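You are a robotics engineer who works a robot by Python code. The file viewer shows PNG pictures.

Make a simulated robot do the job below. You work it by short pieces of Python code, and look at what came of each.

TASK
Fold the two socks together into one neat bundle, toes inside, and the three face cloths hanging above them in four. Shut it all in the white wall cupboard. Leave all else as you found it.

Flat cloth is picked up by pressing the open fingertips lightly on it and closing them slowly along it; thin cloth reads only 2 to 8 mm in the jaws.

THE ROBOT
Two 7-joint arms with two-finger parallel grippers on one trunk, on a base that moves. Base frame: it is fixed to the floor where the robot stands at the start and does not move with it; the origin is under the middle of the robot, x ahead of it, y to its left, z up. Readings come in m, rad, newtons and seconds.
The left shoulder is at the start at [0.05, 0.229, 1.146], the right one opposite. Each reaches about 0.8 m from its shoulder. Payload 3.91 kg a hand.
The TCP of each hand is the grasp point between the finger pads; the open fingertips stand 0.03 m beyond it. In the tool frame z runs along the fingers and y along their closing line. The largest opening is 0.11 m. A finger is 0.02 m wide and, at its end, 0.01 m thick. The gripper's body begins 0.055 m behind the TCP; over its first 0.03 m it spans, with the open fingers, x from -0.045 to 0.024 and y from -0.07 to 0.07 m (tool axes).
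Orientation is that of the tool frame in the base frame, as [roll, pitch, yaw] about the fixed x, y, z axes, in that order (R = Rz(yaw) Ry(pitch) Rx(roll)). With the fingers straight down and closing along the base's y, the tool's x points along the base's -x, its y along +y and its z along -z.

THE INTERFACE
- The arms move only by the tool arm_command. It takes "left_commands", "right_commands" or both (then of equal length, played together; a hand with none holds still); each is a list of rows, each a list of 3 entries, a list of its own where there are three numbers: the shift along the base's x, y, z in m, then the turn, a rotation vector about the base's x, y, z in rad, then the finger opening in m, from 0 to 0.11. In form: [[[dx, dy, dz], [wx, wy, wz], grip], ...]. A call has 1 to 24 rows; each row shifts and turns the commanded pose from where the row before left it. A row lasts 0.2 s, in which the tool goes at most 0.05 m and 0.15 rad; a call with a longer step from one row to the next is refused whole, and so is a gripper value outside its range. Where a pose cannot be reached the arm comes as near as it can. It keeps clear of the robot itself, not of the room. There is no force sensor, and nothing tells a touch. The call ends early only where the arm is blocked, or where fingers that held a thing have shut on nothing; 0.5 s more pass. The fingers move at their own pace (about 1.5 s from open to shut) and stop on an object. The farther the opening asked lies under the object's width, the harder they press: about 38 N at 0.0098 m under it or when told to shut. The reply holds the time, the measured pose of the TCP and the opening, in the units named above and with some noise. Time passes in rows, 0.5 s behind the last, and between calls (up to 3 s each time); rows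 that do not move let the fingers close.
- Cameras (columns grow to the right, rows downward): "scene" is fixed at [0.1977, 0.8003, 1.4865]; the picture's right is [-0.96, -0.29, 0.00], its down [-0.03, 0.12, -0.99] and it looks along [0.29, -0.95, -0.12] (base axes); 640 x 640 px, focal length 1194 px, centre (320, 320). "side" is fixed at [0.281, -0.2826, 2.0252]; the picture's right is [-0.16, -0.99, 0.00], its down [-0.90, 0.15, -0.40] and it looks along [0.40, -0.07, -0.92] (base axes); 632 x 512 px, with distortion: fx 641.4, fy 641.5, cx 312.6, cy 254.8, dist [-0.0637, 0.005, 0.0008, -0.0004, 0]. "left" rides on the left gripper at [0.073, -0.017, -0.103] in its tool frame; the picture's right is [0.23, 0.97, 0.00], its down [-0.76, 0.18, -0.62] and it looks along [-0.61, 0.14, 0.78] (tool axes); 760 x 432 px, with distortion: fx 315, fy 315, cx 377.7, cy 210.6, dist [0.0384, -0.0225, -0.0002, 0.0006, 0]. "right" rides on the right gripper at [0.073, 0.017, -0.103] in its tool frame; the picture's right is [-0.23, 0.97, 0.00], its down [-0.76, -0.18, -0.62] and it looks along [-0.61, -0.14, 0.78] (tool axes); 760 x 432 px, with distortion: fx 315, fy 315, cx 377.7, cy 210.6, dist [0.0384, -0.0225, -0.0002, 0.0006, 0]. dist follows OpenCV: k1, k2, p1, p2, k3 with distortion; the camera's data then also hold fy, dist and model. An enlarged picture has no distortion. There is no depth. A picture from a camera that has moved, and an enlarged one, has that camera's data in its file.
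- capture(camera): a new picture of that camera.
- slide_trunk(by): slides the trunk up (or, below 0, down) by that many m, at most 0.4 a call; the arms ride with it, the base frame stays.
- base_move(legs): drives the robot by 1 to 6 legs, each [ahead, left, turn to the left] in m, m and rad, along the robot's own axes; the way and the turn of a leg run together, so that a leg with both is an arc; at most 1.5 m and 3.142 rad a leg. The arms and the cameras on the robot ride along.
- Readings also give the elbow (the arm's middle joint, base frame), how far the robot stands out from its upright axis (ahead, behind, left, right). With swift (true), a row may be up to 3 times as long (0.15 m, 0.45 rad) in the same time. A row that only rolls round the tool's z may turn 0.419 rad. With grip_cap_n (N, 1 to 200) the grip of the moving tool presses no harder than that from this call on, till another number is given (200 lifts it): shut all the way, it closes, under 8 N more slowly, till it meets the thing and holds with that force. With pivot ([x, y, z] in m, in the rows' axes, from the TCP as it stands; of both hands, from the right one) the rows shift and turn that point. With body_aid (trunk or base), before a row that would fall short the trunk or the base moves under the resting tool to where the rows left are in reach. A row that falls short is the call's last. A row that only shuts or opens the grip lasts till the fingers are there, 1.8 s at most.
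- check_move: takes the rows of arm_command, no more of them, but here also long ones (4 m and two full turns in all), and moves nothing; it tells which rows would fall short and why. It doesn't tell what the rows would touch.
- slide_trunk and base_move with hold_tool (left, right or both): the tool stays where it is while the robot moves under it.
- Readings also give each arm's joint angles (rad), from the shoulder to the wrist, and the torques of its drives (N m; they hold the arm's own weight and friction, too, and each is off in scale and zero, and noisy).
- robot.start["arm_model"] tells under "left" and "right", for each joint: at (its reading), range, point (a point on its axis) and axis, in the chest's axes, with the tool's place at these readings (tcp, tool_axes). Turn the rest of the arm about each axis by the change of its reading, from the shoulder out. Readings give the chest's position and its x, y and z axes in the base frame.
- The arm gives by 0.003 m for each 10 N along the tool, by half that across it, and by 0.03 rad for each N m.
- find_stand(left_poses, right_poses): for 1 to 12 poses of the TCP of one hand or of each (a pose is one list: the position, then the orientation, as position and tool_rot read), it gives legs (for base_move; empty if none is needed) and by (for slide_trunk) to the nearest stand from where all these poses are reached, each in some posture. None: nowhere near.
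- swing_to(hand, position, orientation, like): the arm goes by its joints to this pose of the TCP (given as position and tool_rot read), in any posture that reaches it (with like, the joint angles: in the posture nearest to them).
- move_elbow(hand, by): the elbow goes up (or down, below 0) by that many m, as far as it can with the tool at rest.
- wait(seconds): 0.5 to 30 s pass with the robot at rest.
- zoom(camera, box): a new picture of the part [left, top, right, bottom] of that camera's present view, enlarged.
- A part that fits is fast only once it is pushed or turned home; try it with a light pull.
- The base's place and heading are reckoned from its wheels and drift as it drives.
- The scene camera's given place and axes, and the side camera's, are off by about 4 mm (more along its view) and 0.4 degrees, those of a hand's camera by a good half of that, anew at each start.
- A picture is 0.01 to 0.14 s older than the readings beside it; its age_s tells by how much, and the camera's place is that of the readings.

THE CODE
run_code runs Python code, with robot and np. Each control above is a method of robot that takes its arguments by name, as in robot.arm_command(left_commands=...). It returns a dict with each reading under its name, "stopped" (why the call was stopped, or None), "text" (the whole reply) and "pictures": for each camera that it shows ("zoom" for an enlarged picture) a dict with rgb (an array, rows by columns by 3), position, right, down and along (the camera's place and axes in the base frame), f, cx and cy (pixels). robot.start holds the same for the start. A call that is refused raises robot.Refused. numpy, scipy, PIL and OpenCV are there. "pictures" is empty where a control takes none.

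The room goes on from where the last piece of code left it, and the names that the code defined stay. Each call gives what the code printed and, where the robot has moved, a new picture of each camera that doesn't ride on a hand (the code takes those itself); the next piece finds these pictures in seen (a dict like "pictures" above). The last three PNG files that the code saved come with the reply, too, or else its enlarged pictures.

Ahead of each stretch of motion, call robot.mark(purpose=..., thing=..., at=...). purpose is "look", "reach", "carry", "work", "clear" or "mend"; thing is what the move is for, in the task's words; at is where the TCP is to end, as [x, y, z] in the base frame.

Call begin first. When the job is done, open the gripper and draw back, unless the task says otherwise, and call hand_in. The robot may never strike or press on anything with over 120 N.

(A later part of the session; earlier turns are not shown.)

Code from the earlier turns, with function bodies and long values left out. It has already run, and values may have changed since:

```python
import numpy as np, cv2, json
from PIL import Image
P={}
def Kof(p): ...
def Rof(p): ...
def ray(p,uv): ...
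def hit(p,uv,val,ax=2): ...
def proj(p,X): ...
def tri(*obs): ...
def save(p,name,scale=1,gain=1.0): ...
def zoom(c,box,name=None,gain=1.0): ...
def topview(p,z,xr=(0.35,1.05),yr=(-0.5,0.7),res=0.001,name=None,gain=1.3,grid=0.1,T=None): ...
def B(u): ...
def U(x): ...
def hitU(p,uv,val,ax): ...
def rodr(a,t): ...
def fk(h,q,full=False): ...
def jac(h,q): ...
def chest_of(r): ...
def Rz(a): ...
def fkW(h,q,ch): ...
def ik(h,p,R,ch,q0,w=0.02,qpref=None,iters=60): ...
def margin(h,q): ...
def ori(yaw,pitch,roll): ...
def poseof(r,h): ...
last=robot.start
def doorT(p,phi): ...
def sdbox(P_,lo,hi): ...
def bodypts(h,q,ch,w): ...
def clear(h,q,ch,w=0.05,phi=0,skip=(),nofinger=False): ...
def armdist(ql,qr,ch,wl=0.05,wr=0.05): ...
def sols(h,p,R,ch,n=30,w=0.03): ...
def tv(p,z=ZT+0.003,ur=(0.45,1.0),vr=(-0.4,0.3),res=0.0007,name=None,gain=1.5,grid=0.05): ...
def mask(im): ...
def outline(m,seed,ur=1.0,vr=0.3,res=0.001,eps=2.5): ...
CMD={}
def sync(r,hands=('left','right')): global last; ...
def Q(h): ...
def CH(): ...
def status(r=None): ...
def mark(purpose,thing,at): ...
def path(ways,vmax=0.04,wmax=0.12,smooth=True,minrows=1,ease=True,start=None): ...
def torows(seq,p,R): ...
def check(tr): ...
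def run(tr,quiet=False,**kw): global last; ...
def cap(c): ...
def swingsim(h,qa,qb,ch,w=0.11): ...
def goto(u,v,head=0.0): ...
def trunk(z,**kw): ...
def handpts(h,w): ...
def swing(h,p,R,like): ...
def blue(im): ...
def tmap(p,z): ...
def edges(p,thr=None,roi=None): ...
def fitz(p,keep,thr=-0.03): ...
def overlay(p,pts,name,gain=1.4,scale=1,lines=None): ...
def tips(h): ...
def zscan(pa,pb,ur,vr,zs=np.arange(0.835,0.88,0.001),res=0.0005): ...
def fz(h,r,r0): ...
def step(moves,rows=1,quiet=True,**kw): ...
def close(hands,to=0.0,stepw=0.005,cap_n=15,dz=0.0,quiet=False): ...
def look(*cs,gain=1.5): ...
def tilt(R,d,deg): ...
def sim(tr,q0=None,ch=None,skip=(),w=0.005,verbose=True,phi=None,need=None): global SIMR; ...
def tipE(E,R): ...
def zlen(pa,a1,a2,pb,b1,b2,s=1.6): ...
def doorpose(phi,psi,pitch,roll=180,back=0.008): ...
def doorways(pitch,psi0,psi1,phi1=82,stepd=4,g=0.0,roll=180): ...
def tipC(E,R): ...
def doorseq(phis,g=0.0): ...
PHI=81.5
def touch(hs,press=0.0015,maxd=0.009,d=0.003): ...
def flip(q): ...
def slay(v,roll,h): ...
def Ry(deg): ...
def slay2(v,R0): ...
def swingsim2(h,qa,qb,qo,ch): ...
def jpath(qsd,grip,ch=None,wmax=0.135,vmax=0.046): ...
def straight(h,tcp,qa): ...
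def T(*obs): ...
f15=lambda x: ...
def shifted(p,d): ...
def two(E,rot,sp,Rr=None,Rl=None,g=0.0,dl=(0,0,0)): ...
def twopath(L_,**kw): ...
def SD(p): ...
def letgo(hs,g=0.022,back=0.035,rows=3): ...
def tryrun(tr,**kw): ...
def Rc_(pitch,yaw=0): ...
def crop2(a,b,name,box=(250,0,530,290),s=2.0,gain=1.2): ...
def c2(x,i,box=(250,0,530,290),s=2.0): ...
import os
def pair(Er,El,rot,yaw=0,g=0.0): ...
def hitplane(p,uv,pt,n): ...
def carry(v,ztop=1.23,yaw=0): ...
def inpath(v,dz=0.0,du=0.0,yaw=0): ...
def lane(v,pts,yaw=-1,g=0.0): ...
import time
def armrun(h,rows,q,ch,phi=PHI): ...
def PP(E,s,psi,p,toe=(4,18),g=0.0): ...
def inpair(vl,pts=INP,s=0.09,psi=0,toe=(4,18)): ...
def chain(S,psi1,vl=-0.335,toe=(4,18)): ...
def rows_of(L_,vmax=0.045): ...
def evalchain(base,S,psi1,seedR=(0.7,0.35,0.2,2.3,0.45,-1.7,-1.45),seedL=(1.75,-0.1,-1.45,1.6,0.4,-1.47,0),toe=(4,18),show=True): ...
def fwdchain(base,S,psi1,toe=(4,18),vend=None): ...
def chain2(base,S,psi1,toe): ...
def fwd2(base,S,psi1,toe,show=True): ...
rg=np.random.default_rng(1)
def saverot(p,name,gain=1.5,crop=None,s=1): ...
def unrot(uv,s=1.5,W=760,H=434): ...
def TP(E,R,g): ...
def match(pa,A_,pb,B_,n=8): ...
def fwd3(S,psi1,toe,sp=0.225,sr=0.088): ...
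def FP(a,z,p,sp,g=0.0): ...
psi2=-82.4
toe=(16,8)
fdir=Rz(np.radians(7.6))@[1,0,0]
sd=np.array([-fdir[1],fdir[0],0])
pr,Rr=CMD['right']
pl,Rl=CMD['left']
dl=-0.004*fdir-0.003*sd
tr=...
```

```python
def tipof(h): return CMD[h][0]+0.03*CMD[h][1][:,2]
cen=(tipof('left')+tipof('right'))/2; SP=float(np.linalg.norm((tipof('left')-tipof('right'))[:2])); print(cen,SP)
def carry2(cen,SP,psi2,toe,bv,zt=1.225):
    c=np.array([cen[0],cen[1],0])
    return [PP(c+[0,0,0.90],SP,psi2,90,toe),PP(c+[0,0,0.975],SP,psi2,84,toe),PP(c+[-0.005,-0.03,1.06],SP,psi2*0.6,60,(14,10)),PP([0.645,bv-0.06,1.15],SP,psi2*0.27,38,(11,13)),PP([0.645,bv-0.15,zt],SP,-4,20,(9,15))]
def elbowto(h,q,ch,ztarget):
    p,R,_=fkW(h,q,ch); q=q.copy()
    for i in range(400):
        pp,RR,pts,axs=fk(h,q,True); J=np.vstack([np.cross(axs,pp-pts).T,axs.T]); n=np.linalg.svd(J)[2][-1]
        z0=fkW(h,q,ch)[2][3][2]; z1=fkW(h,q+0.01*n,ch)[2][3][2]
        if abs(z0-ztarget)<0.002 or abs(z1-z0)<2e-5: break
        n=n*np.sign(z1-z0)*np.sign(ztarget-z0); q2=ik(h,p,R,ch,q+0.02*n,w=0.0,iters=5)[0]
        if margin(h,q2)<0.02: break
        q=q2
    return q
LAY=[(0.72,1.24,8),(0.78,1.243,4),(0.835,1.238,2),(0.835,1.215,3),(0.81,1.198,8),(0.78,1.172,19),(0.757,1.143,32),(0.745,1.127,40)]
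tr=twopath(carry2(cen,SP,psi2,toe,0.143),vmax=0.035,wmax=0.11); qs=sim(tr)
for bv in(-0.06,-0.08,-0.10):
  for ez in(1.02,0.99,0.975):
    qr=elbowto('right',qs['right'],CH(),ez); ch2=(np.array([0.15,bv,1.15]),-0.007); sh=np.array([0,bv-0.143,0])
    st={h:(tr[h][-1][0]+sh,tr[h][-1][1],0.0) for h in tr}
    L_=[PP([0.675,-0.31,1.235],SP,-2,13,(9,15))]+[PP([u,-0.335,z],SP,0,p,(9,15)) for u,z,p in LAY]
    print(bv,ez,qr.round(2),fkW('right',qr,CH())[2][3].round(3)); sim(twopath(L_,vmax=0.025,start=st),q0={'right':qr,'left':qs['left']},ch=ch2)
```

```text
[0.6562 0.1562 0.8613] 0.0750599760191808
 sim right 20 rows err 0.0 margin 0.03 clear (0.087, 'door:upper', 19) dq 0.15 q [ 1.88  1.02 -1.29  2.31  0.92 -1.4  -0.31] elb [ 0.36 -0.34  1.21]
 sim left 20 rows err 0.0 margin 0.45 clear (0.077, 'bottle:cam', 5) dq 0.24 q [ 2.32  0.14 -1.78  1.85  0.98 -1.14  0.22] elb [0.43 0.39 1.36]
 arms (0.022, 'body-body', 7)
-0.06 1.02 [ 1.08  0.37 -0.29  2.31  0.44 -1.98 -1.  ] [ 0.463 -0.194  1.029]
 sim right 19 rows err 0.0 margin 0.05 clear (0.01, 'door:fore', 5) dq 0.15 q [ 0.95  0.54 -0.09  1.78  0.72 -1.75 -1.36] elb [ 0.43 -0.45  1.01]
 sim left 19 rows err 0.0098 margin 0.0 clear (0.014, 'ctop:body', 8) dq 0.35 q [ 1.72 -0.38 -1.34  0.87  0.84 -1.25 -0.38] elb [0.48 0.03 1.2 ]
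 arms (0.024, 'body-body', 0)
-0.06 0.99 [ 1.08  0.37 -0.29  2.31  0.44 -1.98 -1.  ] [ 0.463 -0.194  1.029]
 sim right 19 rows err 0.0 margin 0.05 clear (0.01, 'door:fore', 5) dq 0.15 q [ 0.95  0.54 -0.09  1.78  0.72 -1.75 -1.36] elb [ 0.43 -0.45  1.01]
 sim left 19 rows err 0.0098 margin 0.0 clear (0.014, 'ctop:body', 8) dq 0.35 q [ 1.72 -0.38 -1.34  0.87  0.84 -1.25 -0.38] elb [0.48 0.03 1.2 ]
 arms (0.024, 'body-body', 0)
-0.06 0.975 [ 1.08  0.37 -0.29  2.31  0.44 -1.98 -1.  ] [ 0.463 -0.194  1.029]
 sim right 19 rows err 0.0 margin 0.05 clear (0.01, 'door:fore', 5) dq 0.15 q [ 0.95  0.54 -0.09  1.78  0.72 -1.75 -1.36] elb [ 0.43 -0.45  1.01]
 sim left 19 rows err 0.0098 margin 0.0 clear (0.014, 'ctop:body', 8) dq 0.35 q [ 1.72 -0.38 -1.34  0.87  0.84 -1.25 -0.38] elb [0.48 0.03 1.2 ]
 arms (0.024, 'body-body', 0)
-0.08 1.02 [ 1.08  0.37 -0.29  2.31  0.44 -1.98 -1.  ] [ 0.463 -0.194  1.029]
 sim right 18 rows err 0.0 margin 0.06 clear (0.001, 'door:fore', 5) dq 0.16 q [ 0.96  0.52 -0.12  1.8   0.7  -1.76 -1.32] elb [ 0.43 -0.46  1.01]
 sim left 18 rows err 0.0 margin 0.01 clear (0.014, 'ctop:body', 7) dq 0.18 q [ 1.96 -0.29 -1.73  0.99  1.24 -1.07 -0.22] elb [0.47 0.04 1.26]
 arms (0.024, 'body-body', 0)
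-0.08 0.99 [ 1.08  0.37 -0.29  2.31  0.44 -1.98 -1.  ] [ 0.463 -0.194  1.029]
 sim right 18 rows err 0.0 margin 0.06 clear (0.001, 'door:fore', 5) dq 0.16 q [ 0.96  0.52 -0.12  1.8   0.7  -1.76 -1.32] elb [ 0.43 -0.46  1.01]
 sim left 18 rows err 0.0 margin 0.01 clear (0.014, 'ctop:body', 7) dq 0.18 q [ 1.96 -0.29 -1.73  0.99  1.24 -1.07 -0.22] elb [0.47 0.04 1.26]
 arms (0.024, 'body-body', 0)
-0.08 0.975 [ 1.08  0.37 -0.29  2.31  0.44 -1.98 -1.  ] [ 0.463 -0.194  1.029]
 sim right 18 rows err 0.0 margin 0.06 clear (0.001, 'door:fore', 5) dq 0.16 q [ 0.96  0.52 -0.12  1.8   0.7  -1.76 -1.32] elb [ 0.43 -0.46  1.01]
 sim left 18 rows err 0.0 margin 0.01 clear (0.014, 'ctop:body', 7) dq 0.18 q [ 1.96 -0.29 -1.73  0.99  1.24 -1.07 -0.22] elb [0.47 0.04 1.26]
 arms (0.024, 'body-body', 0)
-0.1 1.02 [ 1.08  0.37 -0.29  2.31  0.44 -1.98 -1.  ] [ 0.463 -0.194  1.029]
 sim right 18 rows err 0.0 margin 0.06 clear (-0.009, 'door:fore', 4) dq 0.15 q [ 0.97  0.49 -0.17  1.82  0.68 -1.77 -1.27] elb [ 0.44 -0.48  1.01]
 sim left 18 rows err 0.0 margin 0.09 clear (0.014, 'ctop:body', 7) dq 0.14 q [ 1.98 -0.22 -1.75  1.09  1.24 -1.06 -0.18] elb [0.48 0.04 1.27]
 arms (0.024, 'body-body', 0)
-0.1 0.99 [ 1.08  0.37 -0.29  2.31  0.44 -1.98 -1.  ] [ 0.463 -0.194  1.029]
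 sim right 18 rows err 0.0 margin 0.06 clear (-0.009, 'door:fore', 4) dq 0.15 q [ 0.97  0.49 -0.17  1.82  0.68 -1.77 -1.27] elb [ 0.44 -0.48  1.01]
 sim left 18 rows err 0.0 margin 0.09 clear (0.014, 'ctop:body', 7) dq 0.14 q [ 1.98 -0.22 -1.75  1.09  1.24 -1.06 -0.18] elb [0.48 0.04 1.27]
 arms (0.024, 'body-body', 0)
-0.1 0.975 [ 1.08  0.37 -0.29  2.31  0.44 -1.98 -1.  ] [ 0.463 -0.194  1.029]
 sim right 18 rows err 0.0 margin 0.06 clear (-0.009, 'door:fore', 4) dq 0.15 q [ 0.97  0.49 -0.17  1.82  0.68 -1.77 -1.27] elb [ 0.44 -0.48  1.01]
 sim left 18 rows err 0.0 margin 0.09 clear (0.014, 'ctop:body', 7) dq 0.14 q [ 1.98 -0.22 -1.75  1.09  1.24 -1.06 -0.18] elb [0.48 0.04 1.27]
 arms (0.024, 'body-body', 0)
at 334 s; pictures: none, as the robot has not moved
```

```python
VL=-0.326
def layplan(x,SP=0.075,zt=1.24,detail=False,qs0=None):
    bu,bv,hd,tz,ez,tr_,psi,vin,pin=x; toe_=(tr_,24-tr_); ch2=(np.array([bu,bv,tz]),np.radians(hd))
    L_=[PP([0.645,vin,zt-0.01],SP,psi-4,pin,toe_),PP([0.68,(vin+2*VL)/3,zt-0.003],SP,psi-2,min(pin,11),toe_)]+[PP([u,VL,z],SP,psi,p,toe_) for u,z,p in LAY]
    tr=rows_of(L_,0.04)
    ql=ik('left',*L_[0][1][:2],ch2,[2.0,0.1,-1.6,1.8,0.8,-1.2,0.1],w=0.0)[0]
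    qr=ik('right',*L_[0][0][:2],ch2,[ez[0],ez[1],ez[2],2.3,0.5,-1.7,-1.3],w=0.0)[0]
    out={}
    for h,q in(('left',ql),('right',qr)):
        m0=margin(h,q); err,mg,wc,qq=armrun(h,tr[h],q,ch2); 
        dd=min(clear(h,q_,ch2,0.01,PHI,skip=('ctop','cbot'),nofinger=True) for q_ in qq[::2])
        out[h]=(err,min(mg,m0),dd,q.round(2),fkW(h,q,ch2)[2][3].round(2))
    sc=min(min(1.5-o[0]/0.001,o[1]/0.2,o[2][0]/0.035) for o in out.values())
    if detail: print(out)
    return sc
def rnd():
    hd=rg.uniform(-12,0)*(rg.random()<0.5); a=rg.uniform(0,1)
    return [0.15-abs(hd)*0.0042,rg.uniform(-0.13,-0.04),hd,rg.uniform(1.15,1.28),(rg.uniform(0.3,0.8),rg.uniform(0.0,0.5),rg.uniform(0,0.5)),rg.uniform(2,10),rg.uniform(-4,0),rg.uniform(-0.28,-0.2),rg.uniform(5,20)]
t0=time.time(); res=[]
while time.time()-t0<70:
    x=rnd(); res.append((layplan(x),x))
res.sort(key=lambda r:-r[0]); print(len(res))
for s_,x in res[:5]: print(round(s_,2),[np.round(a,3).tolist() for a in x]); layplan(x,detail=True)
z0=[r for r in res if r[1][2]==0]
for s_,x in z0[:3]: print('hd0',round(s_,2),[np.round(a,3).tolist() for a in x]); layplan(x,detail=True)
```

```text
719
0.83 [0.114, -0.063, -8.453, 1.182, [0.469, 0.0, 0.241], 9.08, -0.373, -0.216, 8.093]
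{'left': (np.float64(1.5149400137610485e-08), 0.1889948108295272, (0.029, 'cleft:cam'), array([ 2.04,  0.29, -1.77,  1.98,  0.5 , -1.38,  0.23]), array([0.48, 0.19, 1.32])), 'right': (np.float64(2.1835628808182267e-09), 0.2889089884108338, (0.04, 'door:cam'), array([ 0.77,  0.01, -0.26,  2.22,  0.07, -1.53, -1.38]), array([ 0.36, -0.33,  0.97]))}
0.83 [0.117, -0.071, -7.946, 1.211, [0.425, 0.068, 0.272], 9.583, -0.802, -0.258, 9.07]
{'left': (np.float64(1.011175661232067e-08), 0.21282543528860773, (0.029, 'cleft:cam'), array([ 1.99,  0.17, -1.79,  1.9 ,  0.47, -1.4 ,  0.28]), array([0.48, 0.14, 1.33])), 'right': (np.float64(2.1483597425148887e-09), 0.25085758968848104, (0.045, 'door:cam'), array([ 0.67,  0.08, -0.16,  2.26,  0.17, -1.48, -1.42]), array([ 0.34, -0.36,  0.98]))}
0.8 [0.105, -0.057, -10.659, 1.27, [0.621, 0.149, 0.419], 9.628, -1.212, -0.274, 11.165]
{'left': (np.float64(1.3810298297030615e-08), 0.20547268971771465, (0.028, 'cleft:cam'), array([ 1.88,  0.11, -1.87,  1.82,  0.4 , -1.4 ,  0.34]), array([0.49, 0.12, 1.36])), 'right': (np.float64(1.5612500845567524e-09), 0.3292899502556268, (0.043, 'door:cam'), array([ 0.52,  0.04, -0.1 ,  2.18,  0.22, -1.31, -1.55]), array([ 0.28, -0.33,  1.01]))}
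0.77 [0.101, -0.1, -11.679, 1.215, [0.438, 0.047, 0.296], 8.484, -0.772, -0.249, 11.788]
{'left': (np.float64(1.9797304495982486e-09), 0.4218803666245741, (0.027, 'cleft:cam'), array([ 1.99,  0.39, -1.8 ,  2.02,  0.49, -1.36,  0.24]), array([0.48, 0.16, 1.33])), 'right': (np.float64(1.7149980607271207e-09), 0.3597731567475063, (0.028, 'door:upper'), array([ 0.74, -0.04, -0.33,  2.13,  0.04, -1.48, -1.36]), array([ 0.32, -0.36,  1.  ]))}
0.77 [0.114, -0.084, -8.631, 1.279, [0.773, 0.13, 0.491], 8.134, -0.181, -0.265, 19.325]
{'left': (np.float64(5.3334263822801625e-09), 0.27410942251604814, (0.027, 'cleft:cam'), array([ 1.9 ,  0.21, -1.81,  1.91,  0.53, -1.34,  0.3 ]), array([0.49, 0.14, 1.37])), 'right': (np.float64(2.1288120301252488e-09), 0.2930549270672054, (0.045, 'door:upper'), array([ 0.57, -0.01, -0.16,  2.22,  0.11, -1.54, -1.48]), array([ 0.31, -0.34,  1.03]))}
hd0 0.51 [0.15, -0.081, -0.0, 1.151, [0.611, 0.072, 0.227], 6.209, -1.122, -0.241, 10.468]
{'left': (np.float64(1.5072958242813557e-08), 0.12160902178606864, (0.022, 'cleft:cam'), array([ 2.08,  0.16, -1.63,  1.92,  0.62, -1.28,  0.15]), array([0.47, 0.18, 1.3 ])), 'right': (np.float64(5.976751547659454e-09), 0.10253294326979412, (0.051, 'door:cam'), array([ 0.92,  0.18, -0.19,  2.41,  0.09, -1.9 , -1.27]), array([ 0.45, -0.36,  0.98]))}
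hd0 0.47 [0.15, -0.08, -0.0, 1.179, [0.559, 0.409, 0.32], 7.337, -0.175, -0.257, 14.744]
{'left': (np.float64(1.4725164384383703e-08), 0.10241552745745203, (0.026, 'cleft:cam'), array([ 2.05,  0.09, -1.64,  1.86,  0.67, -1.32,  0.18]), array([0.48, 0.16, 1.32])), 'right': (np.float64(5.817198588760114e-09), 0.09425014394669962, (0.028, 'door:fore'), array([ 0.86,  0.34, -0.16,  2.42,  0.3 , -1.87, -1.16]), array([ 0.44, -0.41,  1.  ]))}
hd0 0.47 [0.15, -0.094, -0.0, 1.186, [0.56, 0.15, 0.234], 5.528, -1.548, -0.225, 12.974]
{'left': (np.float64(6.705719694594233e-09), 0.19716540742387534, (0.019, 'cleft:cam'), array([ 2.03,  0.27, -1.67,  2.03,  0.58, -1.25,  0.18]), array([0.47, 0.2 , 1.32])), 'right': (np.float64(6.212467638386828e-09), 0.09310907730040041, (0.043, 'door:upper'), array([ 0.85,  0.15, -0.33,  2.42, -0.03, -1.9 , -1.2 ]), array([ 0.44, -0.36,  1.  ]))}
at 334 s; pictures: none, as the robot has not moved
```

```python
def relpose(L,chA,chB):
    Rm=Rz(chB[1]-chA[1]); return tuple((Rm@(p-chA[0])+chB[0],Rm@R,g) for p,R,g in L)
TOE=(9,15)
def fullsim(ch2,ez,vin=-0.235,pin=11,zt=1.232,show=True,lay=LAY):
    entry=PP([0.645,vin,zt],SP,-4,pin,TOE); pre=relpose(entry,ch2,CH()); c=np.array([cen[0],cen[1],0])
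    L_=[PP(c+[0,0,0.90],SP,psi2,90,toe),PP(c+[0,0,0.972],SP,psi2,82,toe),PP(c+[0.005,-0.015,1.05],SP,psi2*0.6,57,(14,10)),PP([0.69,0.11,1.14],SP,psi2*0.22,33,(11,13)),pre]
    tr=twopath(L_,vmax=0.035,wmax=0.11); qs=sim(tr,verbose=show); r1=dict(SIMR)
    qr=elbowto('right',qs['right'],CH(),ez)
    if show: print('elbow',fkW('right',qs['right'],CH())[2][3].round(3),'->',fkW('right',qr,CH())[2][3].round(3),qr.round(2))
    L2=[PP([0.68,(vin+2*VL)/3,zt+0.004],SP,-2,10,TOE)]+[PP([u,VL,z],SP,0,p,TOE) for u,z,p in lay]
    tr2=twopath(L2,vmax=0.025,start={'right':entry[0],'left':entry[1]})
    sim(tr2,q0={'right':qr,'left':qs['left']},ch=ch2,skip=('ctop',),verbose=show)
    return tr,r1,dict(SIMR)
for bu,bv,hd in[(0.105,-0.07,-10),(0.105,-0.085,-10),(0.10,-0.07,-12)]:
    for ez in(0.97,0.955):
        print('==',bu,bv,hd,ez); fullsim((np.array([bu,bv,CH()[0][2]]),np.radians(hd)),ez)
```

```text
== 0.105 -0.07 -10 0.97
 sim right 22 rows err 0.0 margin 0.04 clear (0.082, 'cleft:cam', 21) dq 0.13 q [ 1.87  0.82 -1.47  2.11  0.64 -1.11 -0.26] elb [ 0.41 -0.3   1.22]
 sim left 22 rows err 0.0 margin 0.45 clear (0.063, 'bottle:cam', 6) dq 0.23 q [ 2.19  0.28 -1.8   1.89  0.7  -1.29  0.21] elb [0.45 0.44 1.32]
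 arms (0.021, 'body-body', 7)
elbow [ 0.41  -0.302  1.217] -> [ 0.451 -0.035  0.978] [ 0.91 -0.16 -0.13  2.11  0.05 -1.65 -1.54]
 sim right 18 rows err 0.0 margin 0.26 clear (0.033, 'cbot:body', 13) dq 0.16 q [ 1.12  0.03 -0.    1.42  0.32 -1.69 -1.66] elb [ 0.4  -0.36  1.03]
 sim left 18 rows err 0.0 margin 0.22 clear (0.029, 'cleft:cam', 9) dq 0.16 q [ 1.89 -0.09 -1.68  1.    1.14 -1.12 -0.26] elb [0.47 0.05 1.24]
 arms (0.024, 'body-body', 0)
== 0.105 -0.07 -10 0.955
 sim right 22 rows err 0.0 margin 0.04 clear (0.082, 'cleft:cam', 21) dq 0.13 q [ 1.87  0.82 -1.47  2.11  0.64 -1.11 -0.26] elb [ 0.41 -0.3   1.22]
 sim left 22 rows err 0.0 margin 0.45 clear (0.063, 'bottle:cam', 6) dq 0.23 q [ 2.19  0.28 -1.8   1.89  0.7  -1.29  0.21] elb [0.45 0.44 1.32]
 arms (0.021, 'body-body', 7)
elbow [ 0.41  -0.302  1.217] -> [ 0.451 -0.035  0.978] [ 0.91 -0.16 -0.13  2.11  0.05 -1.65 -1.54]
 sim right 18 rows err 0.0 margin 0.26 clear (0.033, 'cbot:body', 13) dq 0.16 q [ 1.12  0.03 -0.    1.42  0.32 -1.69 -1.66] elb [ 0.4  -0.36  1.03]
 sim left 18 rows err 0.0 margin 0.22 clear (0.029, 'cleft:cam', 9) dq 0.16 q [ 1.89 -0.09 -1.68  1.    1.14 -1.12 -0.26] elb [0.47 0.05 1.24]
 arms (0.024, 'body-body', 0)
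== 0.105 -0.085 -10 0.97
 sim right 22 rows err 0.0 margin 0.04 clear (0.088, 'cleft:cam', 21) dq 0.12 q [ 1.87  0.78 -1.47  2.1   0.63 -1.14 -0.23] elb [ 0.42 -0.29  1.22]
 sim left 22 rows err 0.0 margin 0.45 clear (0.063, 'bottle:cam', 6) dq 0.23 q [ 2.2   0.33 -1.8   1.93  0.7  -1.29  0.2 ] elb [0.45 0.45 1.32]
 arms (0.021, 'body-body', 7)
elbow [ 0.419 -0.291  1.22 ] -> [ 0.448 -0.022  0.978] [ 0.91 -0.2  -0.16  2.1   0.   -1.64 -1.54]
 sim right 18 rows err 0.0 margin 0.22 clear (0.033, 'cbot:body', 13) dq 0.16 q [ 1.11 -0.   -0.01  1.44  0.29 -1.69 -1.64] elb [ 0.4  -0.37  1.03]
 sim left 18 rows err 0.0 margin 0.29 clear (0.029, 'cleft:cam', 9) dq 0.15 q [ 1.9  -0.04 -1.7   1.08  1.14 -1.12 -0.24] elb [0.48 0.05 1.25]
 arms (0.024, 'body-body', 0)
== 0.105 -0.085 -10 0.955
 sim right 22 rows err 0.0 margin 0.04 clear (0.088, 'cleft:cam', 21) dq 0.12 q [ 1.87  0.78 -1.47  2.1   0.63 -1.14 -0.23] elb [ 0.42 -0.29  1.22]
 sim left 22 rows err 0.0 margin 0.45 clear (0.063, 'bottle:cam', 6) dq 0.23 q [ 2.2   0.33 -1.8   1.93  0.7  -1.29  0.2 ] elb [0.45 0.45 1.32]
 arms (0.021, 'body-body', 7)
elbow [ 0.419 -0.291  1.22 ] -> [ 0.448 -0.022  0.978] [ 0.91 -0.2  -0.16  2.1   0.   -1.64 -1.54]
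 sim right 18 rows err 0.0 margin 0.22 clear (0.033, 'cbot:body', 13) dq 0.16 q [ 1.11 -0.   -0.01  1.44  0.29 -1.69 -1.64] elb [ 0.4  -0.37  1.03]
 sim left 18 rows err 0.0 margin 0.29 clear (0.029, 'cleft:cam', 9) dq 0.15 q [ 1.9  -0.04 -1.7   1.08  1.14 -1.12 -0.24] elb [0.48 0.05 1.25]
 arms (0.024, 'body-body', 0)
== 0.1 -0.07 -12 0.97
 sim right 22 rows err 0.0 margin 0.04 clear (0.075, 'cleft:cam', 21) dq 0.13 q [ 1.86  0.77 -1.47  2.06  0.64 -1.08 -0.27] elb [ 0.42 -0.29  1.22]
 sim left 22 rows err 0.0 margin 0.45 clear (0.063, 'bottle:cam', 6) dq 0.23 q [ 2.2   0.32 -1.81  1.91  0.7  -1.3   0.21] elb [0.45 0.45 1.32]
 arms (0.021, 'body-body', 7)
elbow [ 0.422 -0.289  1.218] -> [ 0.45  -0.025  0.98 ] [ 0.92 -0.2  -0.15  2.06  0.05 -1.61 -1.55]
 sim right 18 rows err 0.0 margin 0.23 clear (0.033, 'cbot:body', 13) dq 0.16 q [ 1.14  0.   -0.03  1.35  0.33 -1.65 -1.66] elb [ 0.39 -0.36  1.04]
 sim left 18 rows err 0.0 margin 0.28 clear (0.029, 'cleft:cam', 9) dq 0.15 q [ 1.89 -0.04 -1.7   1.03  1.14 -1.12 -0.25] elb [0.48 0.05 1.24]
 arms (0.024, 'body-body', 0)
== 0.1 -0.07 -12 0.955
 sim right 22 rows err 0.0 margin 0.04 clear (0.075, 'cleft:cam', 21) dq 0.13 q [ 1.86  0.77 -1.47  2.06  0.64 -1.08 -0.27] elb [ 0.42 -0.29  1.22]
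 sim left 22 rows err 0.0 margin 0.45 clear (0.063, 'bottle:cam', 6) dq 0.23 q [ 2.2   0.32 -1.81  1.91  0.7  -1.3   0.21] elb [0.45 0.45 1.32]
 arms (0.021, 'body-body', 7)
elbow [ 0.422 -0.289  1.218] -> [ 0.45  -0.025  0.98 ] [ 0.92 -0.2  -0.15  2.06  0.05 -1.61 -1.55]
 sim right 18 rows err 0.0 margin 0.23 clear (0.033, 'cbot:body', 13) dq 0.16 q [ 1.14  0.   -0.03  1.35  0.33 -1.65 -1.66] elb [ 0.39 -0.36  1.04]
 sim left 18 rows err 0.0 margin 0.28 clear (0.029, 'cleft:cam', 9) dq 0.15 q [ 1.89 -0.04 -1.7   1.03  1.14 -1.12 -0.25] elb [0.48 0.05 1.24]
 arms (0.024, 'body-body', 0)
at 334 s; pictures: none, as the robot has not moved
```

```python
CH2=(np.array([0.105,-0.075,CH()[0][2]]),np.radians(-10))
tr,r1,r2=fullsim(CH2,0.985); check(tr)
assert r1['err']<0.002 and r1['clear']>0.02
mark('carry','green face cloth',tr['right'][-1][0])
run(tr)
look('left','right',gain=1.4); zs=zoom('side',[0,190,180,350],'zs.png',gain=1.3)
```

```text
sim right 22 rows err 0.0 margin 0.04 clear (0.084, 'cleft:cam', 21) dq 0.13 q [ 1.87  0.81 -1.47  2.1   0.64 -1.12 -0.25] elb [ 0.41 -0.3   1.22]
 sim left 22 rows err 0.0 margin 0.45 clear (0.063, 'bottle:cam', 6) dq 0.23 q [ 2.19  0.3  -1.8   1.9   0.7  -1.29  0.21] elb [0.45 0.44 1.32]
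 arms (0.021, 'body-body', 7)
elbow [ 0.413 -0.298  1.218] -> [ 0.462 -0.096  0.987] [ 0.96  0.04 -0.28  2.1   0.18 -1.62 -1.31]
 sim right 18 rows err 0.0 margin 0.38 clear (0.033, 'cbot:body', 13) dq 0.16 q [ 1.13  0.17 -0.18  1.43  0.5  -1.63 -1.51] elb [ 0.39 -0.41  1.04]
 sim left 18 rows err 0.0 margin 0.24 clear (0.029, 'cleft:cam', 9) dq 0.16 q [ 1.89 -0.07 -1.69  1.03  1.14 -1.12 -0.25] elb [0.47 0.05 1.24]
 arms (0.024, 'body-body', 0)
every row is in reach
t 338.8 stopped None chest [0.15  0.143 1.15 ] -0.007
  left [0.6752 0.1159 1.2391] cmd-meas [-0.0003  0.002  -0.0016] [ 0.006 -0.008  0.006] w 0.0118 q [ 2.22  0.29 -1.82  1.9   0.72 -1.26  0.23] elb [0.45 0.44 1.33] tau [11.47, 2.29, 7.77, -4.49, -0.71, -0.94, 0.05]
  right [0.6808 0.0335 1.2387] cmd-meas [ 0.002  -0.0028 -0.001 ] [ 0.003 -0.003 -0.015] w 0.0094 q [ 2.08  0.81 -1.7   2.11  0.66 -1.02 -0.12] elb [ 0.4  -0.3   1.26] tau [10.08, 0.26, 7.56, -5.34, -1.02, -0.84, -0.08]
at 340 s; pictures: scene, side, left1.png, right1.png, zs.png
```

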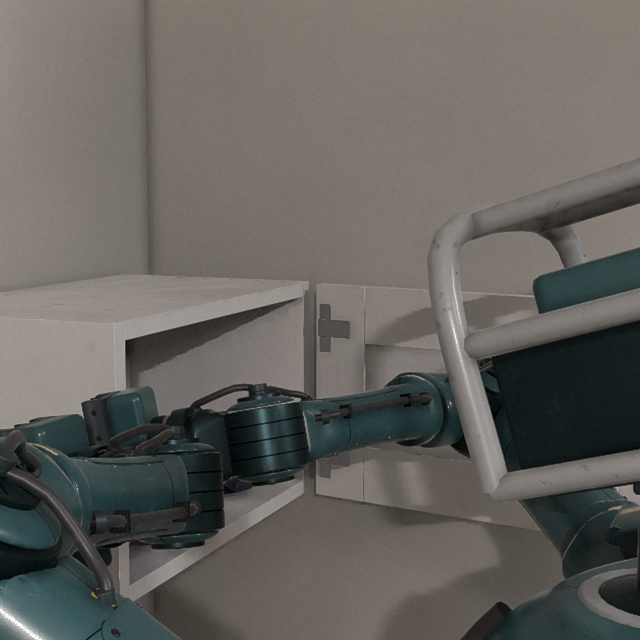

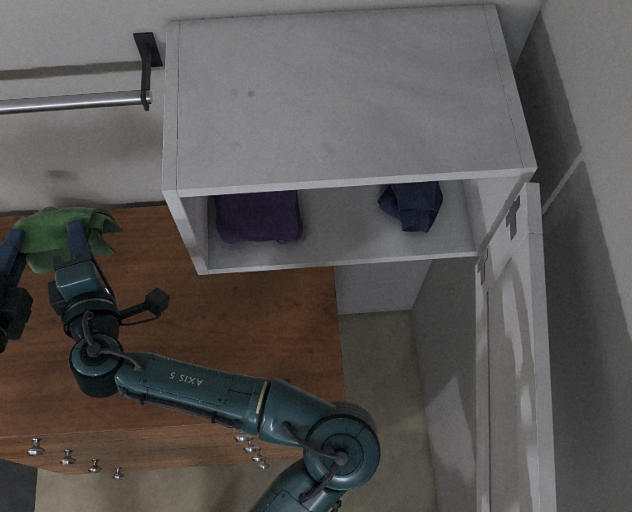

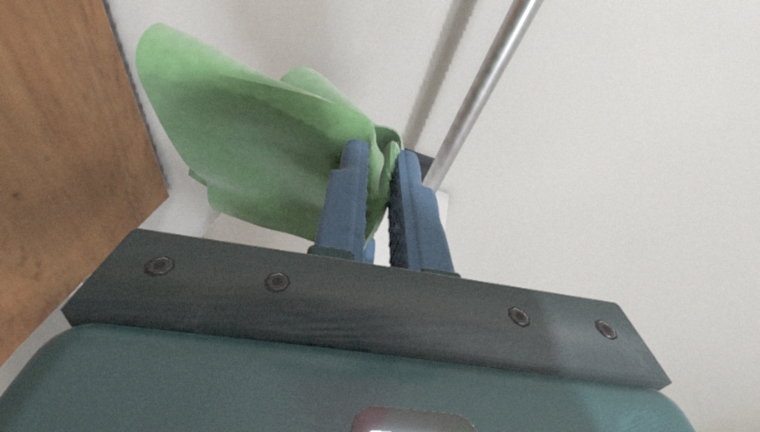

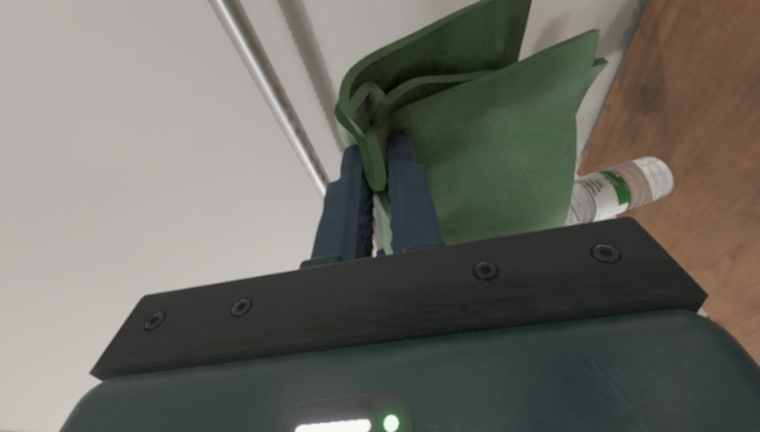

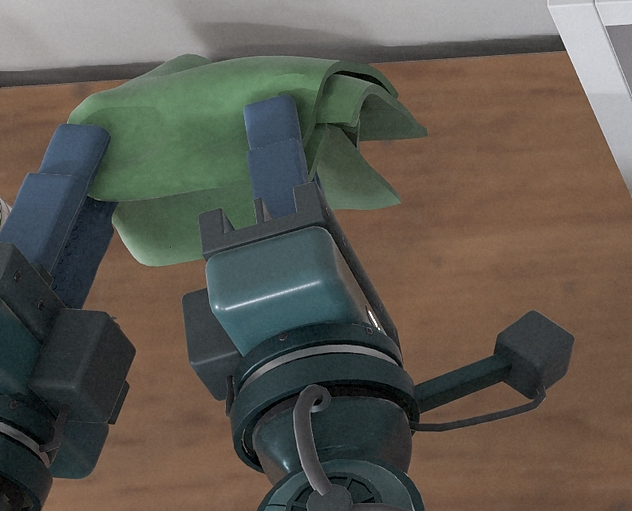

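```python
SP=0.071; TOE=(12,13)
entry=PP([0.645,-0.235,1.232],SP,-4,11,TOE); pre=relpose(entry,CH2,CH())
tr=twopath([pre],vmax=0.02,minrows=2); sim(tr,need=0.02)
run(tr)
ez=U(last['right_elbow'])[2]
r=robot.move_elbow(hand='right',by=float(0.985-ez)); last=r; print(r['text'][:200]); status()
```

```text
sim right 2 rows err 0.0 margin 0.41 clear (0.076, 'cleft:cam', 1) dq 0.04 q [ 2.07  0.83 -1.7   2.1   0.67 -0.96 -0.15] elb [ 0.39 -0.3   1.25]
 sim left 2 rows err 0.0 margin 0.62 clear (0.129, 'trunk:fore', 0) dq 0.03 q [ 2.22  0.26 -1.83  1.88  0.73 -1.31  0.23] elb [0.45 0.43 1.33]
 arms (0.022, 'body-body', 1)
t 340.9 stopped None chest [0.15  0.143 1.15 ] -0.007
  left [0.677  0.1143 1.2405] cmd-meas [-0.0006  0.0007 -0.0015] [ 0.    -0.005  0.005] w 0.0118 q [ 2.22  0.26 -1.82  1.88  0.74 -1.3   0.22] elb [0.45 0.43 1.33] tau [10.48, 1.63, 8.12, -4.2, -0.87, -0.59, -0.03]
  right [0.6833 0.0327 1.2396] cmd-meas [ 0.0011 -0.0014 -0.0006] [-0.    -0.007 -0.009] w 0.0092 q [ 2.07  0.84 -1.7   2.1   0.68 -0.96 -0.16] elb [ 0.39 -0.3   1.25] tau [10.85, -0.6, 8.07, -4.58, -0.82, -0.28, -0.17]
time: 343.5
left_position: [0.6848, 0.0528, 1.2401]
left_tool_rot: [1.764, 0.04, 1.352]
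left_gripper_width: 0.0118
left_joint angles: [2.225, 0.262, -1.82, 1.874, 0.738, -1.302, 0.216]
left_joint torq
t 343.5 stopped None chest [0.15  0.143 1.149] -0.007
  left [0.6773 0.1141 1.2401] cmd-meas [-0.0009  0.0008 -0.0011] [-0.004 -0.006  0.004] w 0.0118 q [ 2.22  0.26 -1.82  1.87  0.74 -1.3   0.22] elb [0.45 0.43 1.33] tau [11.35, 1.81, 8.43, -4.29, -0.96, -0.6, 0.05]
  right [0.6839 0.0311 1.2392] cmd-meas [ 0.0006  0.0003 -0.0002] [-0.006 -0.002 -0.001] w 0.0094 q [ 0.96  0.08 -0.26  2.1   0.26 -1.6  -1.3 ] elb [ 0.46 -0.11  0.99] tau [11.67, -0.58, 3.21, 2.35, -0.71, 0.56, -0.16]
at 344 s; pictures: scene, side
```

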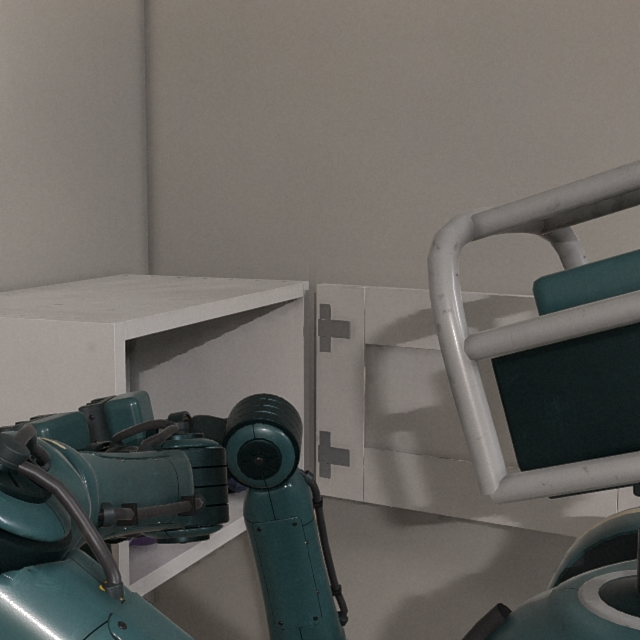

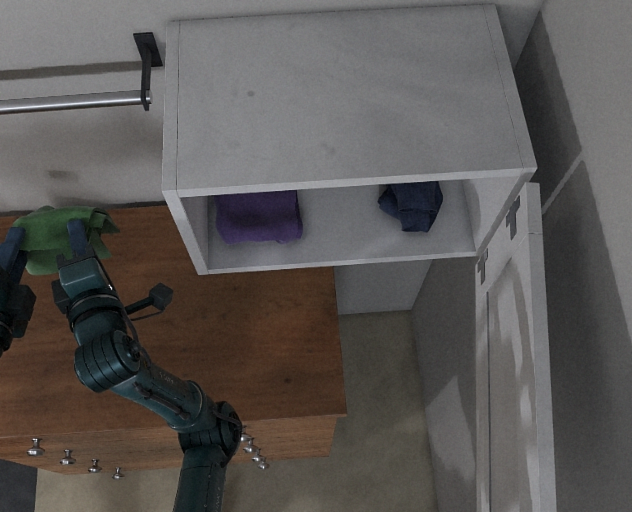

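```python
pts=[[u,v_,0.0] for u in np.arange(-0.25,0.41,0.05) for v_ in(-0.3,-0.36,-0.43)]
cov={}
allp=dict(P); allp.update({'s_'+k:v_ for k,v_ in robot.start['pictures'].items()})
for k,p in allp.items():
    try:
        X=B(np.array(pts)); d=(X-np.array(p['position']))@np.array(p['along']); uv=proj(p,X); H,W=p['rgb'].shape[:2]
        ang=d/np.linalg.norm(X-np.array(p['position']),axis=1)
        ok=(ang>0.5)&(uv[:,0]>0)&(uv[:,0]<W)&(uv[:,1]>0)&(uv[:,1]<(H if H!=432 else 230))
        if ok.sum(): cov[k]=int(ok.sum())
    except Exception as e: print(k,e)
print(cov)
ks=sorted(cov,key=lambda k:-cov[k])[:3]
for i,k in enumerate(ks): overlay(allp[k],pts,'f%d.png'%i)
print(ks); print([l for l in robot.start['text'].split('\n') if 'stands' in l])
```

```text
{'side': 4, 'right': 6, 'side_': 4, 's_right': 6, 's_side': 4}
['right', 's_right', 'side']
['stands out: [0.39, 0.3, 0.3, 0.48]']
at 344 s; pictures: f0.png, f1.png, f2.png
```

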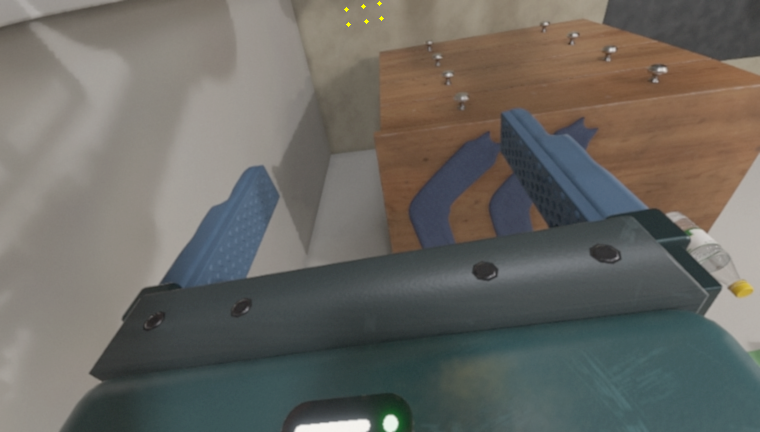

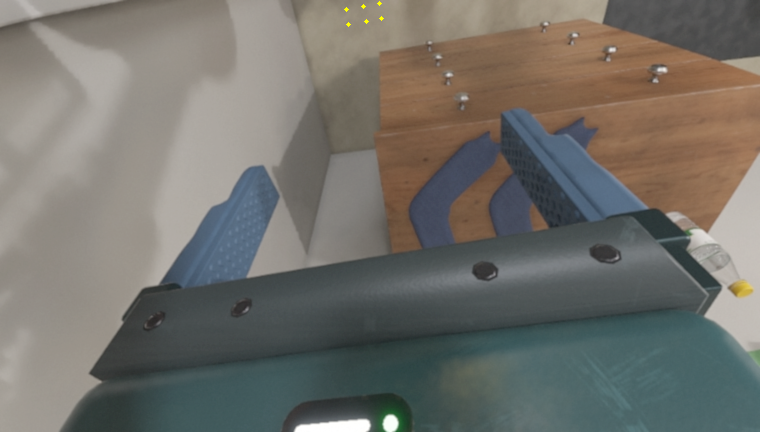

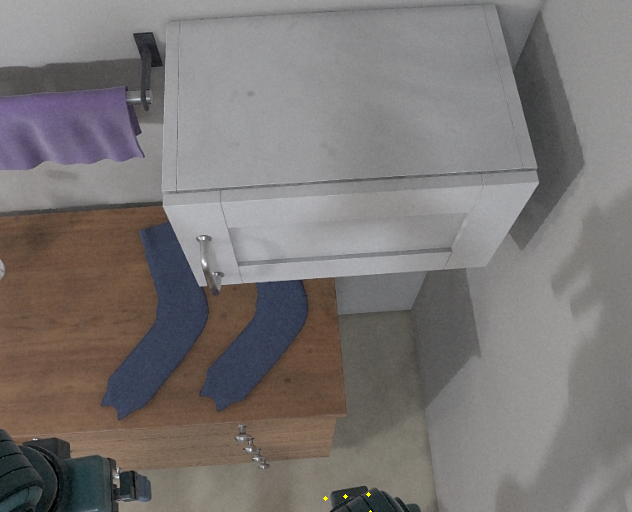

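```python
def legs_to(ws):
    c,a=CH(); c=c*[1,1,0]; L=[]
    for u,v_,hd in ws:
        th=np.radians(hd)-a; d=np.array([u,v_,0])-c; dl=Rz(-a-th/2)@d; L.append([float(dl[0]),float(dl[1]),float(th)]); c=np.array([u,v_,0]); a+=th
    return L
def drive(ws):
    r=robot.base_move(legs=legs_to(ws)); sync(r); print(r['text'].split('time:')[0][:300]); status(); return r
print([clear(h,Q(h),CH2,0.01,PHI) for h in('left','right')])
mark('carry','green face cloth',entry[0][0])
drive([(0.092,0.135,-10),(0.105,-0.075,-10)])
look('left','right',gain=1.5)
```

```text
[(0.078, 'cleft:finger'), (0.07, 'door:upper')]

t 346.8 stopped None chest [ 0.105 -0.068  1.15 ] -0.172
  left [ 0.6201 -0.1828  1.2401] cmd-meas [0. 0. 0.] [0. 0. 0.] w 0.0118 q [ 2.22  0.26 -1.82  1.87  0.74 -1.3   0.22] elb [0.44 0.17 1.33] tau [10.89, 1.97, 8.37, -3.74, -1.01, -0.32, -0.13]
  right [ 0.6132 -0.2659  1.2399] cmd-meas [0. 0. 0.] [0. 0. 0.] w 0.0092 q [ 0.96  0.08 -0.26  2.1   0.27 -1.6  -1.3 ] elb [ 0.37 -0.37  0.99] tau [12.09, -0.59, 2.92, 2.46, -0.71, 0.64, -0.01]
at 347 s; pictures: scene, side, left1.png, right1.png
```

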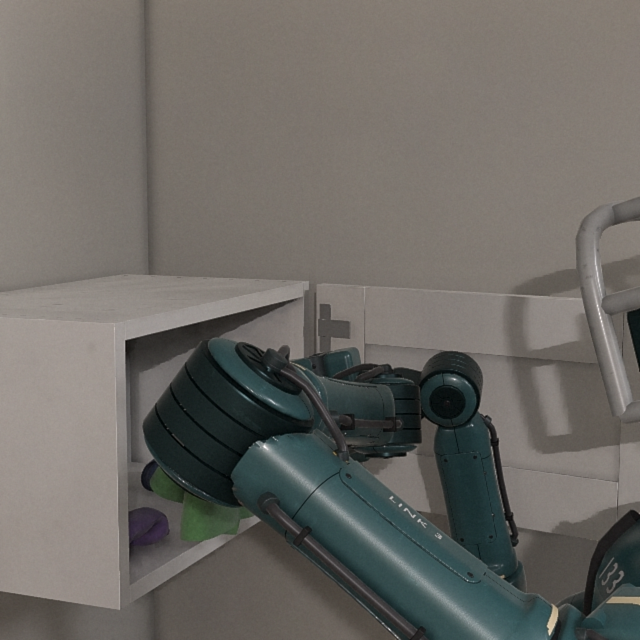

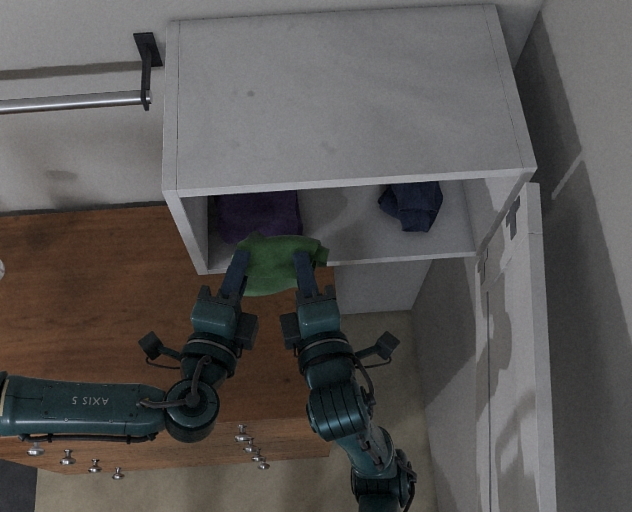

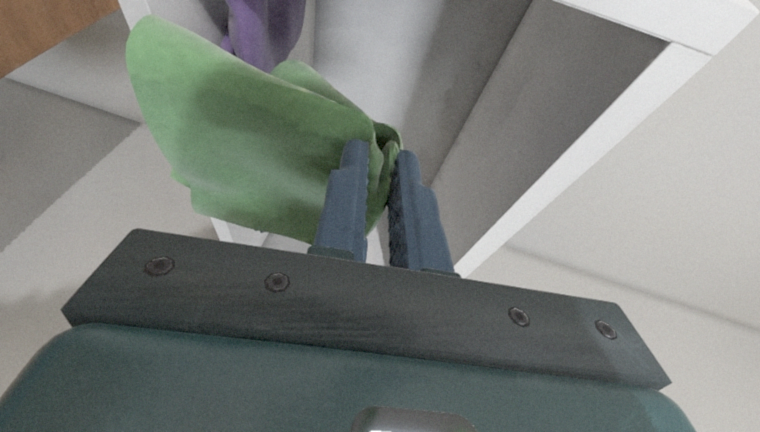

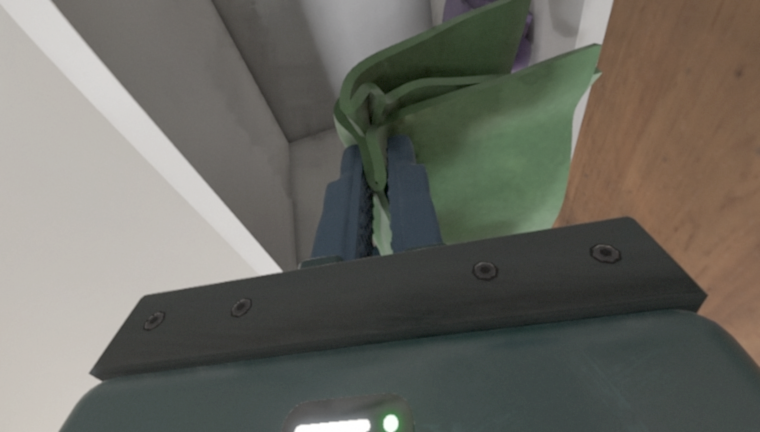

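```python
zs=zoom('side',[190,210,360,330],None); overlay(SD(zs),tips('left')+tips('right'),'zs.png')
zc=zoom('scene',[110,440,270,570],'zc.png',gain=1.6)
cpts=[[0.693,-0.124,1.103],[0.693,-0.542,1.103],[0.693,-0.542,1.336],[0.693,-0.124,1.336],[0.943,-0.124,1.336],[0.943,-0.542,1.336],[0.943,-0.124,1.103],[0.943,-0.542,1.103],[0.693,-0.2,1.336],[0.693,-0.3,1.336],[0.693,-0.2,1.103],[0.693,-0.3,1.103]]
overlay(P['left_'],cpts,'a.png'); overlay(P['right_'],cpts,'b.png')
Image.fromarray(np.vstack([np.array(Image.open(f)) for f in('a.png','b.png')])).save('ab.png'); os.remove('a.png'); os.remove('b.png')
print(T((P['left_'],(135,25)),(cap('scene'),(190,540))), T((P['left_'],(282,64)),(cap('scene'),(168,502))))
```

```text
(array([ 0.6427, -0.1561,  1.1402]), [0.0064, 0.0064]) (array([ 0.6903, -0.1897,  1.167 ]), [0.0001, 0.0001])
at 349 s; pictures: zs.png, zc.png, ab.png
```

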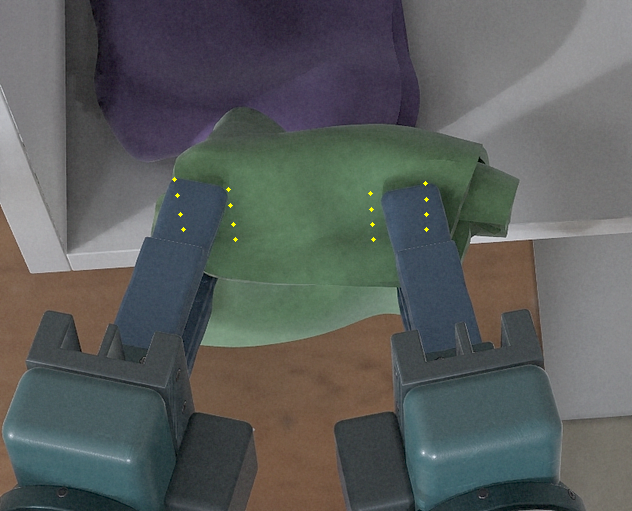

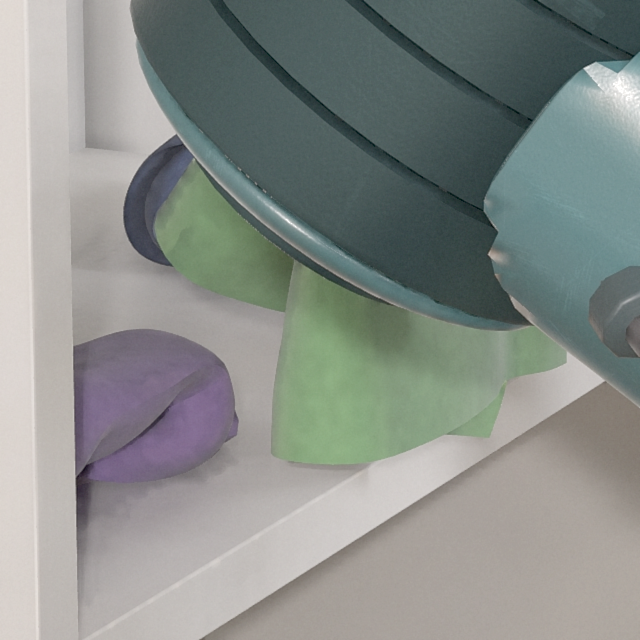

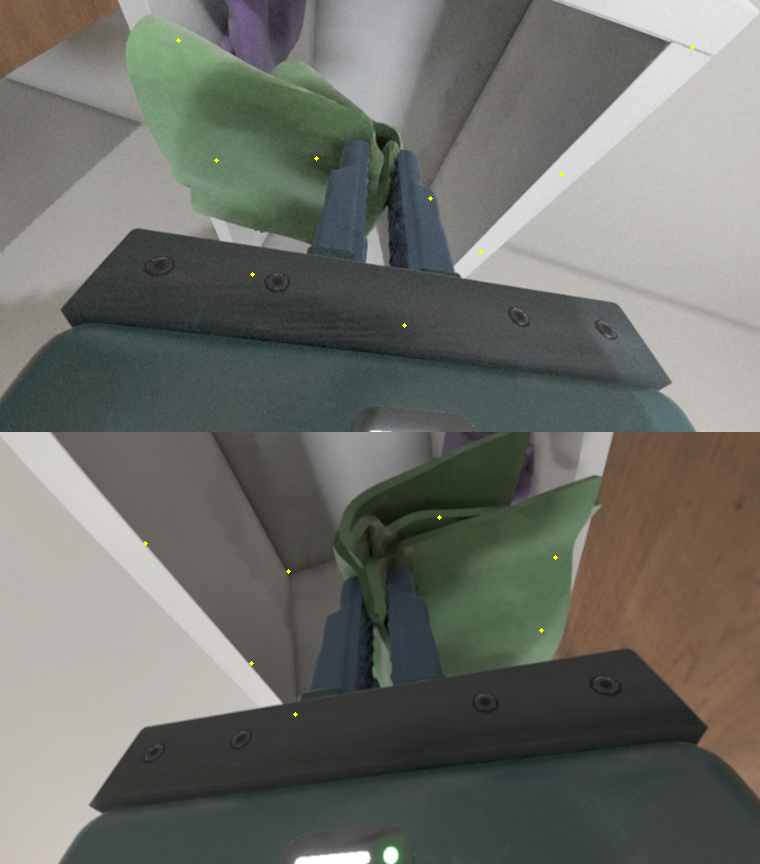

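```python
print(hitU(P['left_'],(670,42),0.693,0).round(3),[hitU(SD(zs),uv,1.13,2).round(3) for uv in[(230,345),(390,315),(240,110),(515,200)]])
print(T((zc,(300,462)),(SD(zs),(185,335))))
def laypath(um,dz=0.0,vl=VL,psi=0,toe=None,uf=0.752):
    toe=toe or TOE; k=(um-uf)/0.113
    pts=[(0.72,1.24,8),(0.79,1.242,4),(um,1.236,2),(um-0.002,1.208,3),(um-0.028*k,1.196,7),(um-0.06*k,1.178,15),(um-0.09*k,1.152,28),(uf+0.006,1.133,37),(uf,1.127,40)]
    return [PP([0.675,(-0.225+2*vl)/3,1.236],SP,psi-2,10,toe)]+[PP([u,vl,z+(dz if i>2 else min(dz,0.012))],SP,psi,p,toe) for i,(u,z,p) in enumerate(pts)]
for um in(0.85,0.865,0.875):
    print(um); tr=twopath(laypath(um),vmax=0.025); sim(tr,skip=('ctop',))
```

```text
[ 0.693 -0.125  1.328] [array([ 0.634, -0.191,  1.13 ]), array([ 0.642, -0.256,  1.13 ]), array([ 0.738, -0.199,  1.13 ]), array([ 0.689, -0.31 ,  1.13 ])]
(array([ 0.6494, -0.1694,  1.1349]), [0.0111, 0.0111])
0.85
 sim right 19 rows err 0.0 margin 0.42 clear (0.028, 'cbot:body', 14) dq 0.16 q [ 1.15  0.2  -0.19  1.37  0.59 -1.59 -1.53] elb [ 0.39 -0.41  1.04]
 sim left 19 rows err 0.0 margin 0.12 clear (0.028, 'cbot:body', 14) dq 0.19 q [ 1.88 -0.15 -1.69  0.9   1.15 -1.13 -0.3 ] elb [0.47 0.03 1.24]
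 arms (0.022, 'body-body', 0)
0.865
 sim right 20 rows err 0.0 margin 0.42 clear (0.028, 'cbot:body', 15) dq 0.18 q [ 1.15  0.21 -0.19  1.37  0.59 -1.59 -1.53] elb [ 0.39 -0.41  1.04]
 sim left 20 rows err 0.0 margin 0.02 clear (0.028, 'cbot:body', 15) dq 0.26 q [ 1.88 -0.15 -1.69  0.9   1.15 -1.13 -0.3 ] elb [0.47 0.03 1.24]
 arms (0.022, 'body-body', 0)
0.875
 sim right 20 rows err 0.0 margin 0.42 clear (0.028, 'cbot:body', 16) dq 0.19 q [ 1.15  0.21 -0.19  1.37  0.59 -1.59 -1.53] elb [ 0.39 -0.41  1.04]
 sim left 20 rows err 0.0057 margin 0.0 clear (0.027, 'cbot:body', 16) dq 0.34 q [ 1.72 -0.16 -1.38  0.9   0.85 -1.27 -0.4 ] elb [0.48 0.03 1.2 ]
 arms (0.022, 'body-body', 0)
at 349 s; pictures: none, as the robot has not moved
```

```python
LP=laypath(0.865,psi=-2,toe=(11,14))
tr=twopath(LP[:7],vmax=[0.035,0.035,0.035,0.035,0.016,0.016,0.016]); sim(tr,need=0.01); sim(tr,skip=('ctop',)); check(tr)
mark('carry','green face cloth',LP[-1][0][0])
run(tr)
look('left','right',gain=1.9)
```

```text
sim right 15 rows err 0.0 margin 0.43 clear (0.014, 'ctop:body', 5) dq 0.24 q [ 1.07  0.16 -0.17  1.38  0.49 -1.11 -1.62] elb [ 0.38 -0.4   1.02]
 sim left 15 rows err 0.0 margin 0.09 clear (0.014, 'ctop:body', 5) dq 0.32 q [ 1.9  -0.14 -1.86  0.92  0.74 -0.89 -0.07] elb [0.47 0.04 1.24]
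 arms (0.022, 'body-body', 0)
 sim right 15 rows err 0.0 margin 0.43 clear (0.029, 'cbot:body', 14) dq 0.24 q [ 1.07  0.16 -0.17  1.38  0.49 -1.11 -1.62] elb [ 0.38 -0.4   1.02]
 sim left 15 rows err 0.0 margin 0.09 clear (0.029, 'cbot:body', 14) dq 0.32 q [ 1.9  -0.14 -1.86  0.92  0.74 -0.89 -0.07] elb [0.47 0.04 1.24]
 arms (0.022, 'body-body', 0)
every row is in reach
t 352.5 stopped None chest [ 0.105 -0.069  1.15 ] -0.172
  left [ 0.7777 -0.2858  1.1859] cmd-meas [ 0.0007  0.0035 -0.0004] [-0.004  0.     0.006] w 0.0118 q [ 1.91 -0.15 -1.88  0.91  0.76 -0.88 -0.07] elb [0.47 0.03 1.24] tau [14.5, 2.7, 7.02, -4.48, -0.65, -0.42, -0.02]
  right [ 0.7751 -0.3669  1.1866] cmd-meas [ 0.      0.0007 -0.001 ] [ 0.001  0.006 -0.005] w 0.0086 q [ 1.07  0.15 -0.15  1.38  0.49 -1.11 -1.64] elb [ 0.38 -0.39  1.02] tau [15.21, 0.97, 3.09, 4.9, -0.66, 0.59, 0.06]
at 353 s; pictures: scene, side, left1.png, right1.png
```

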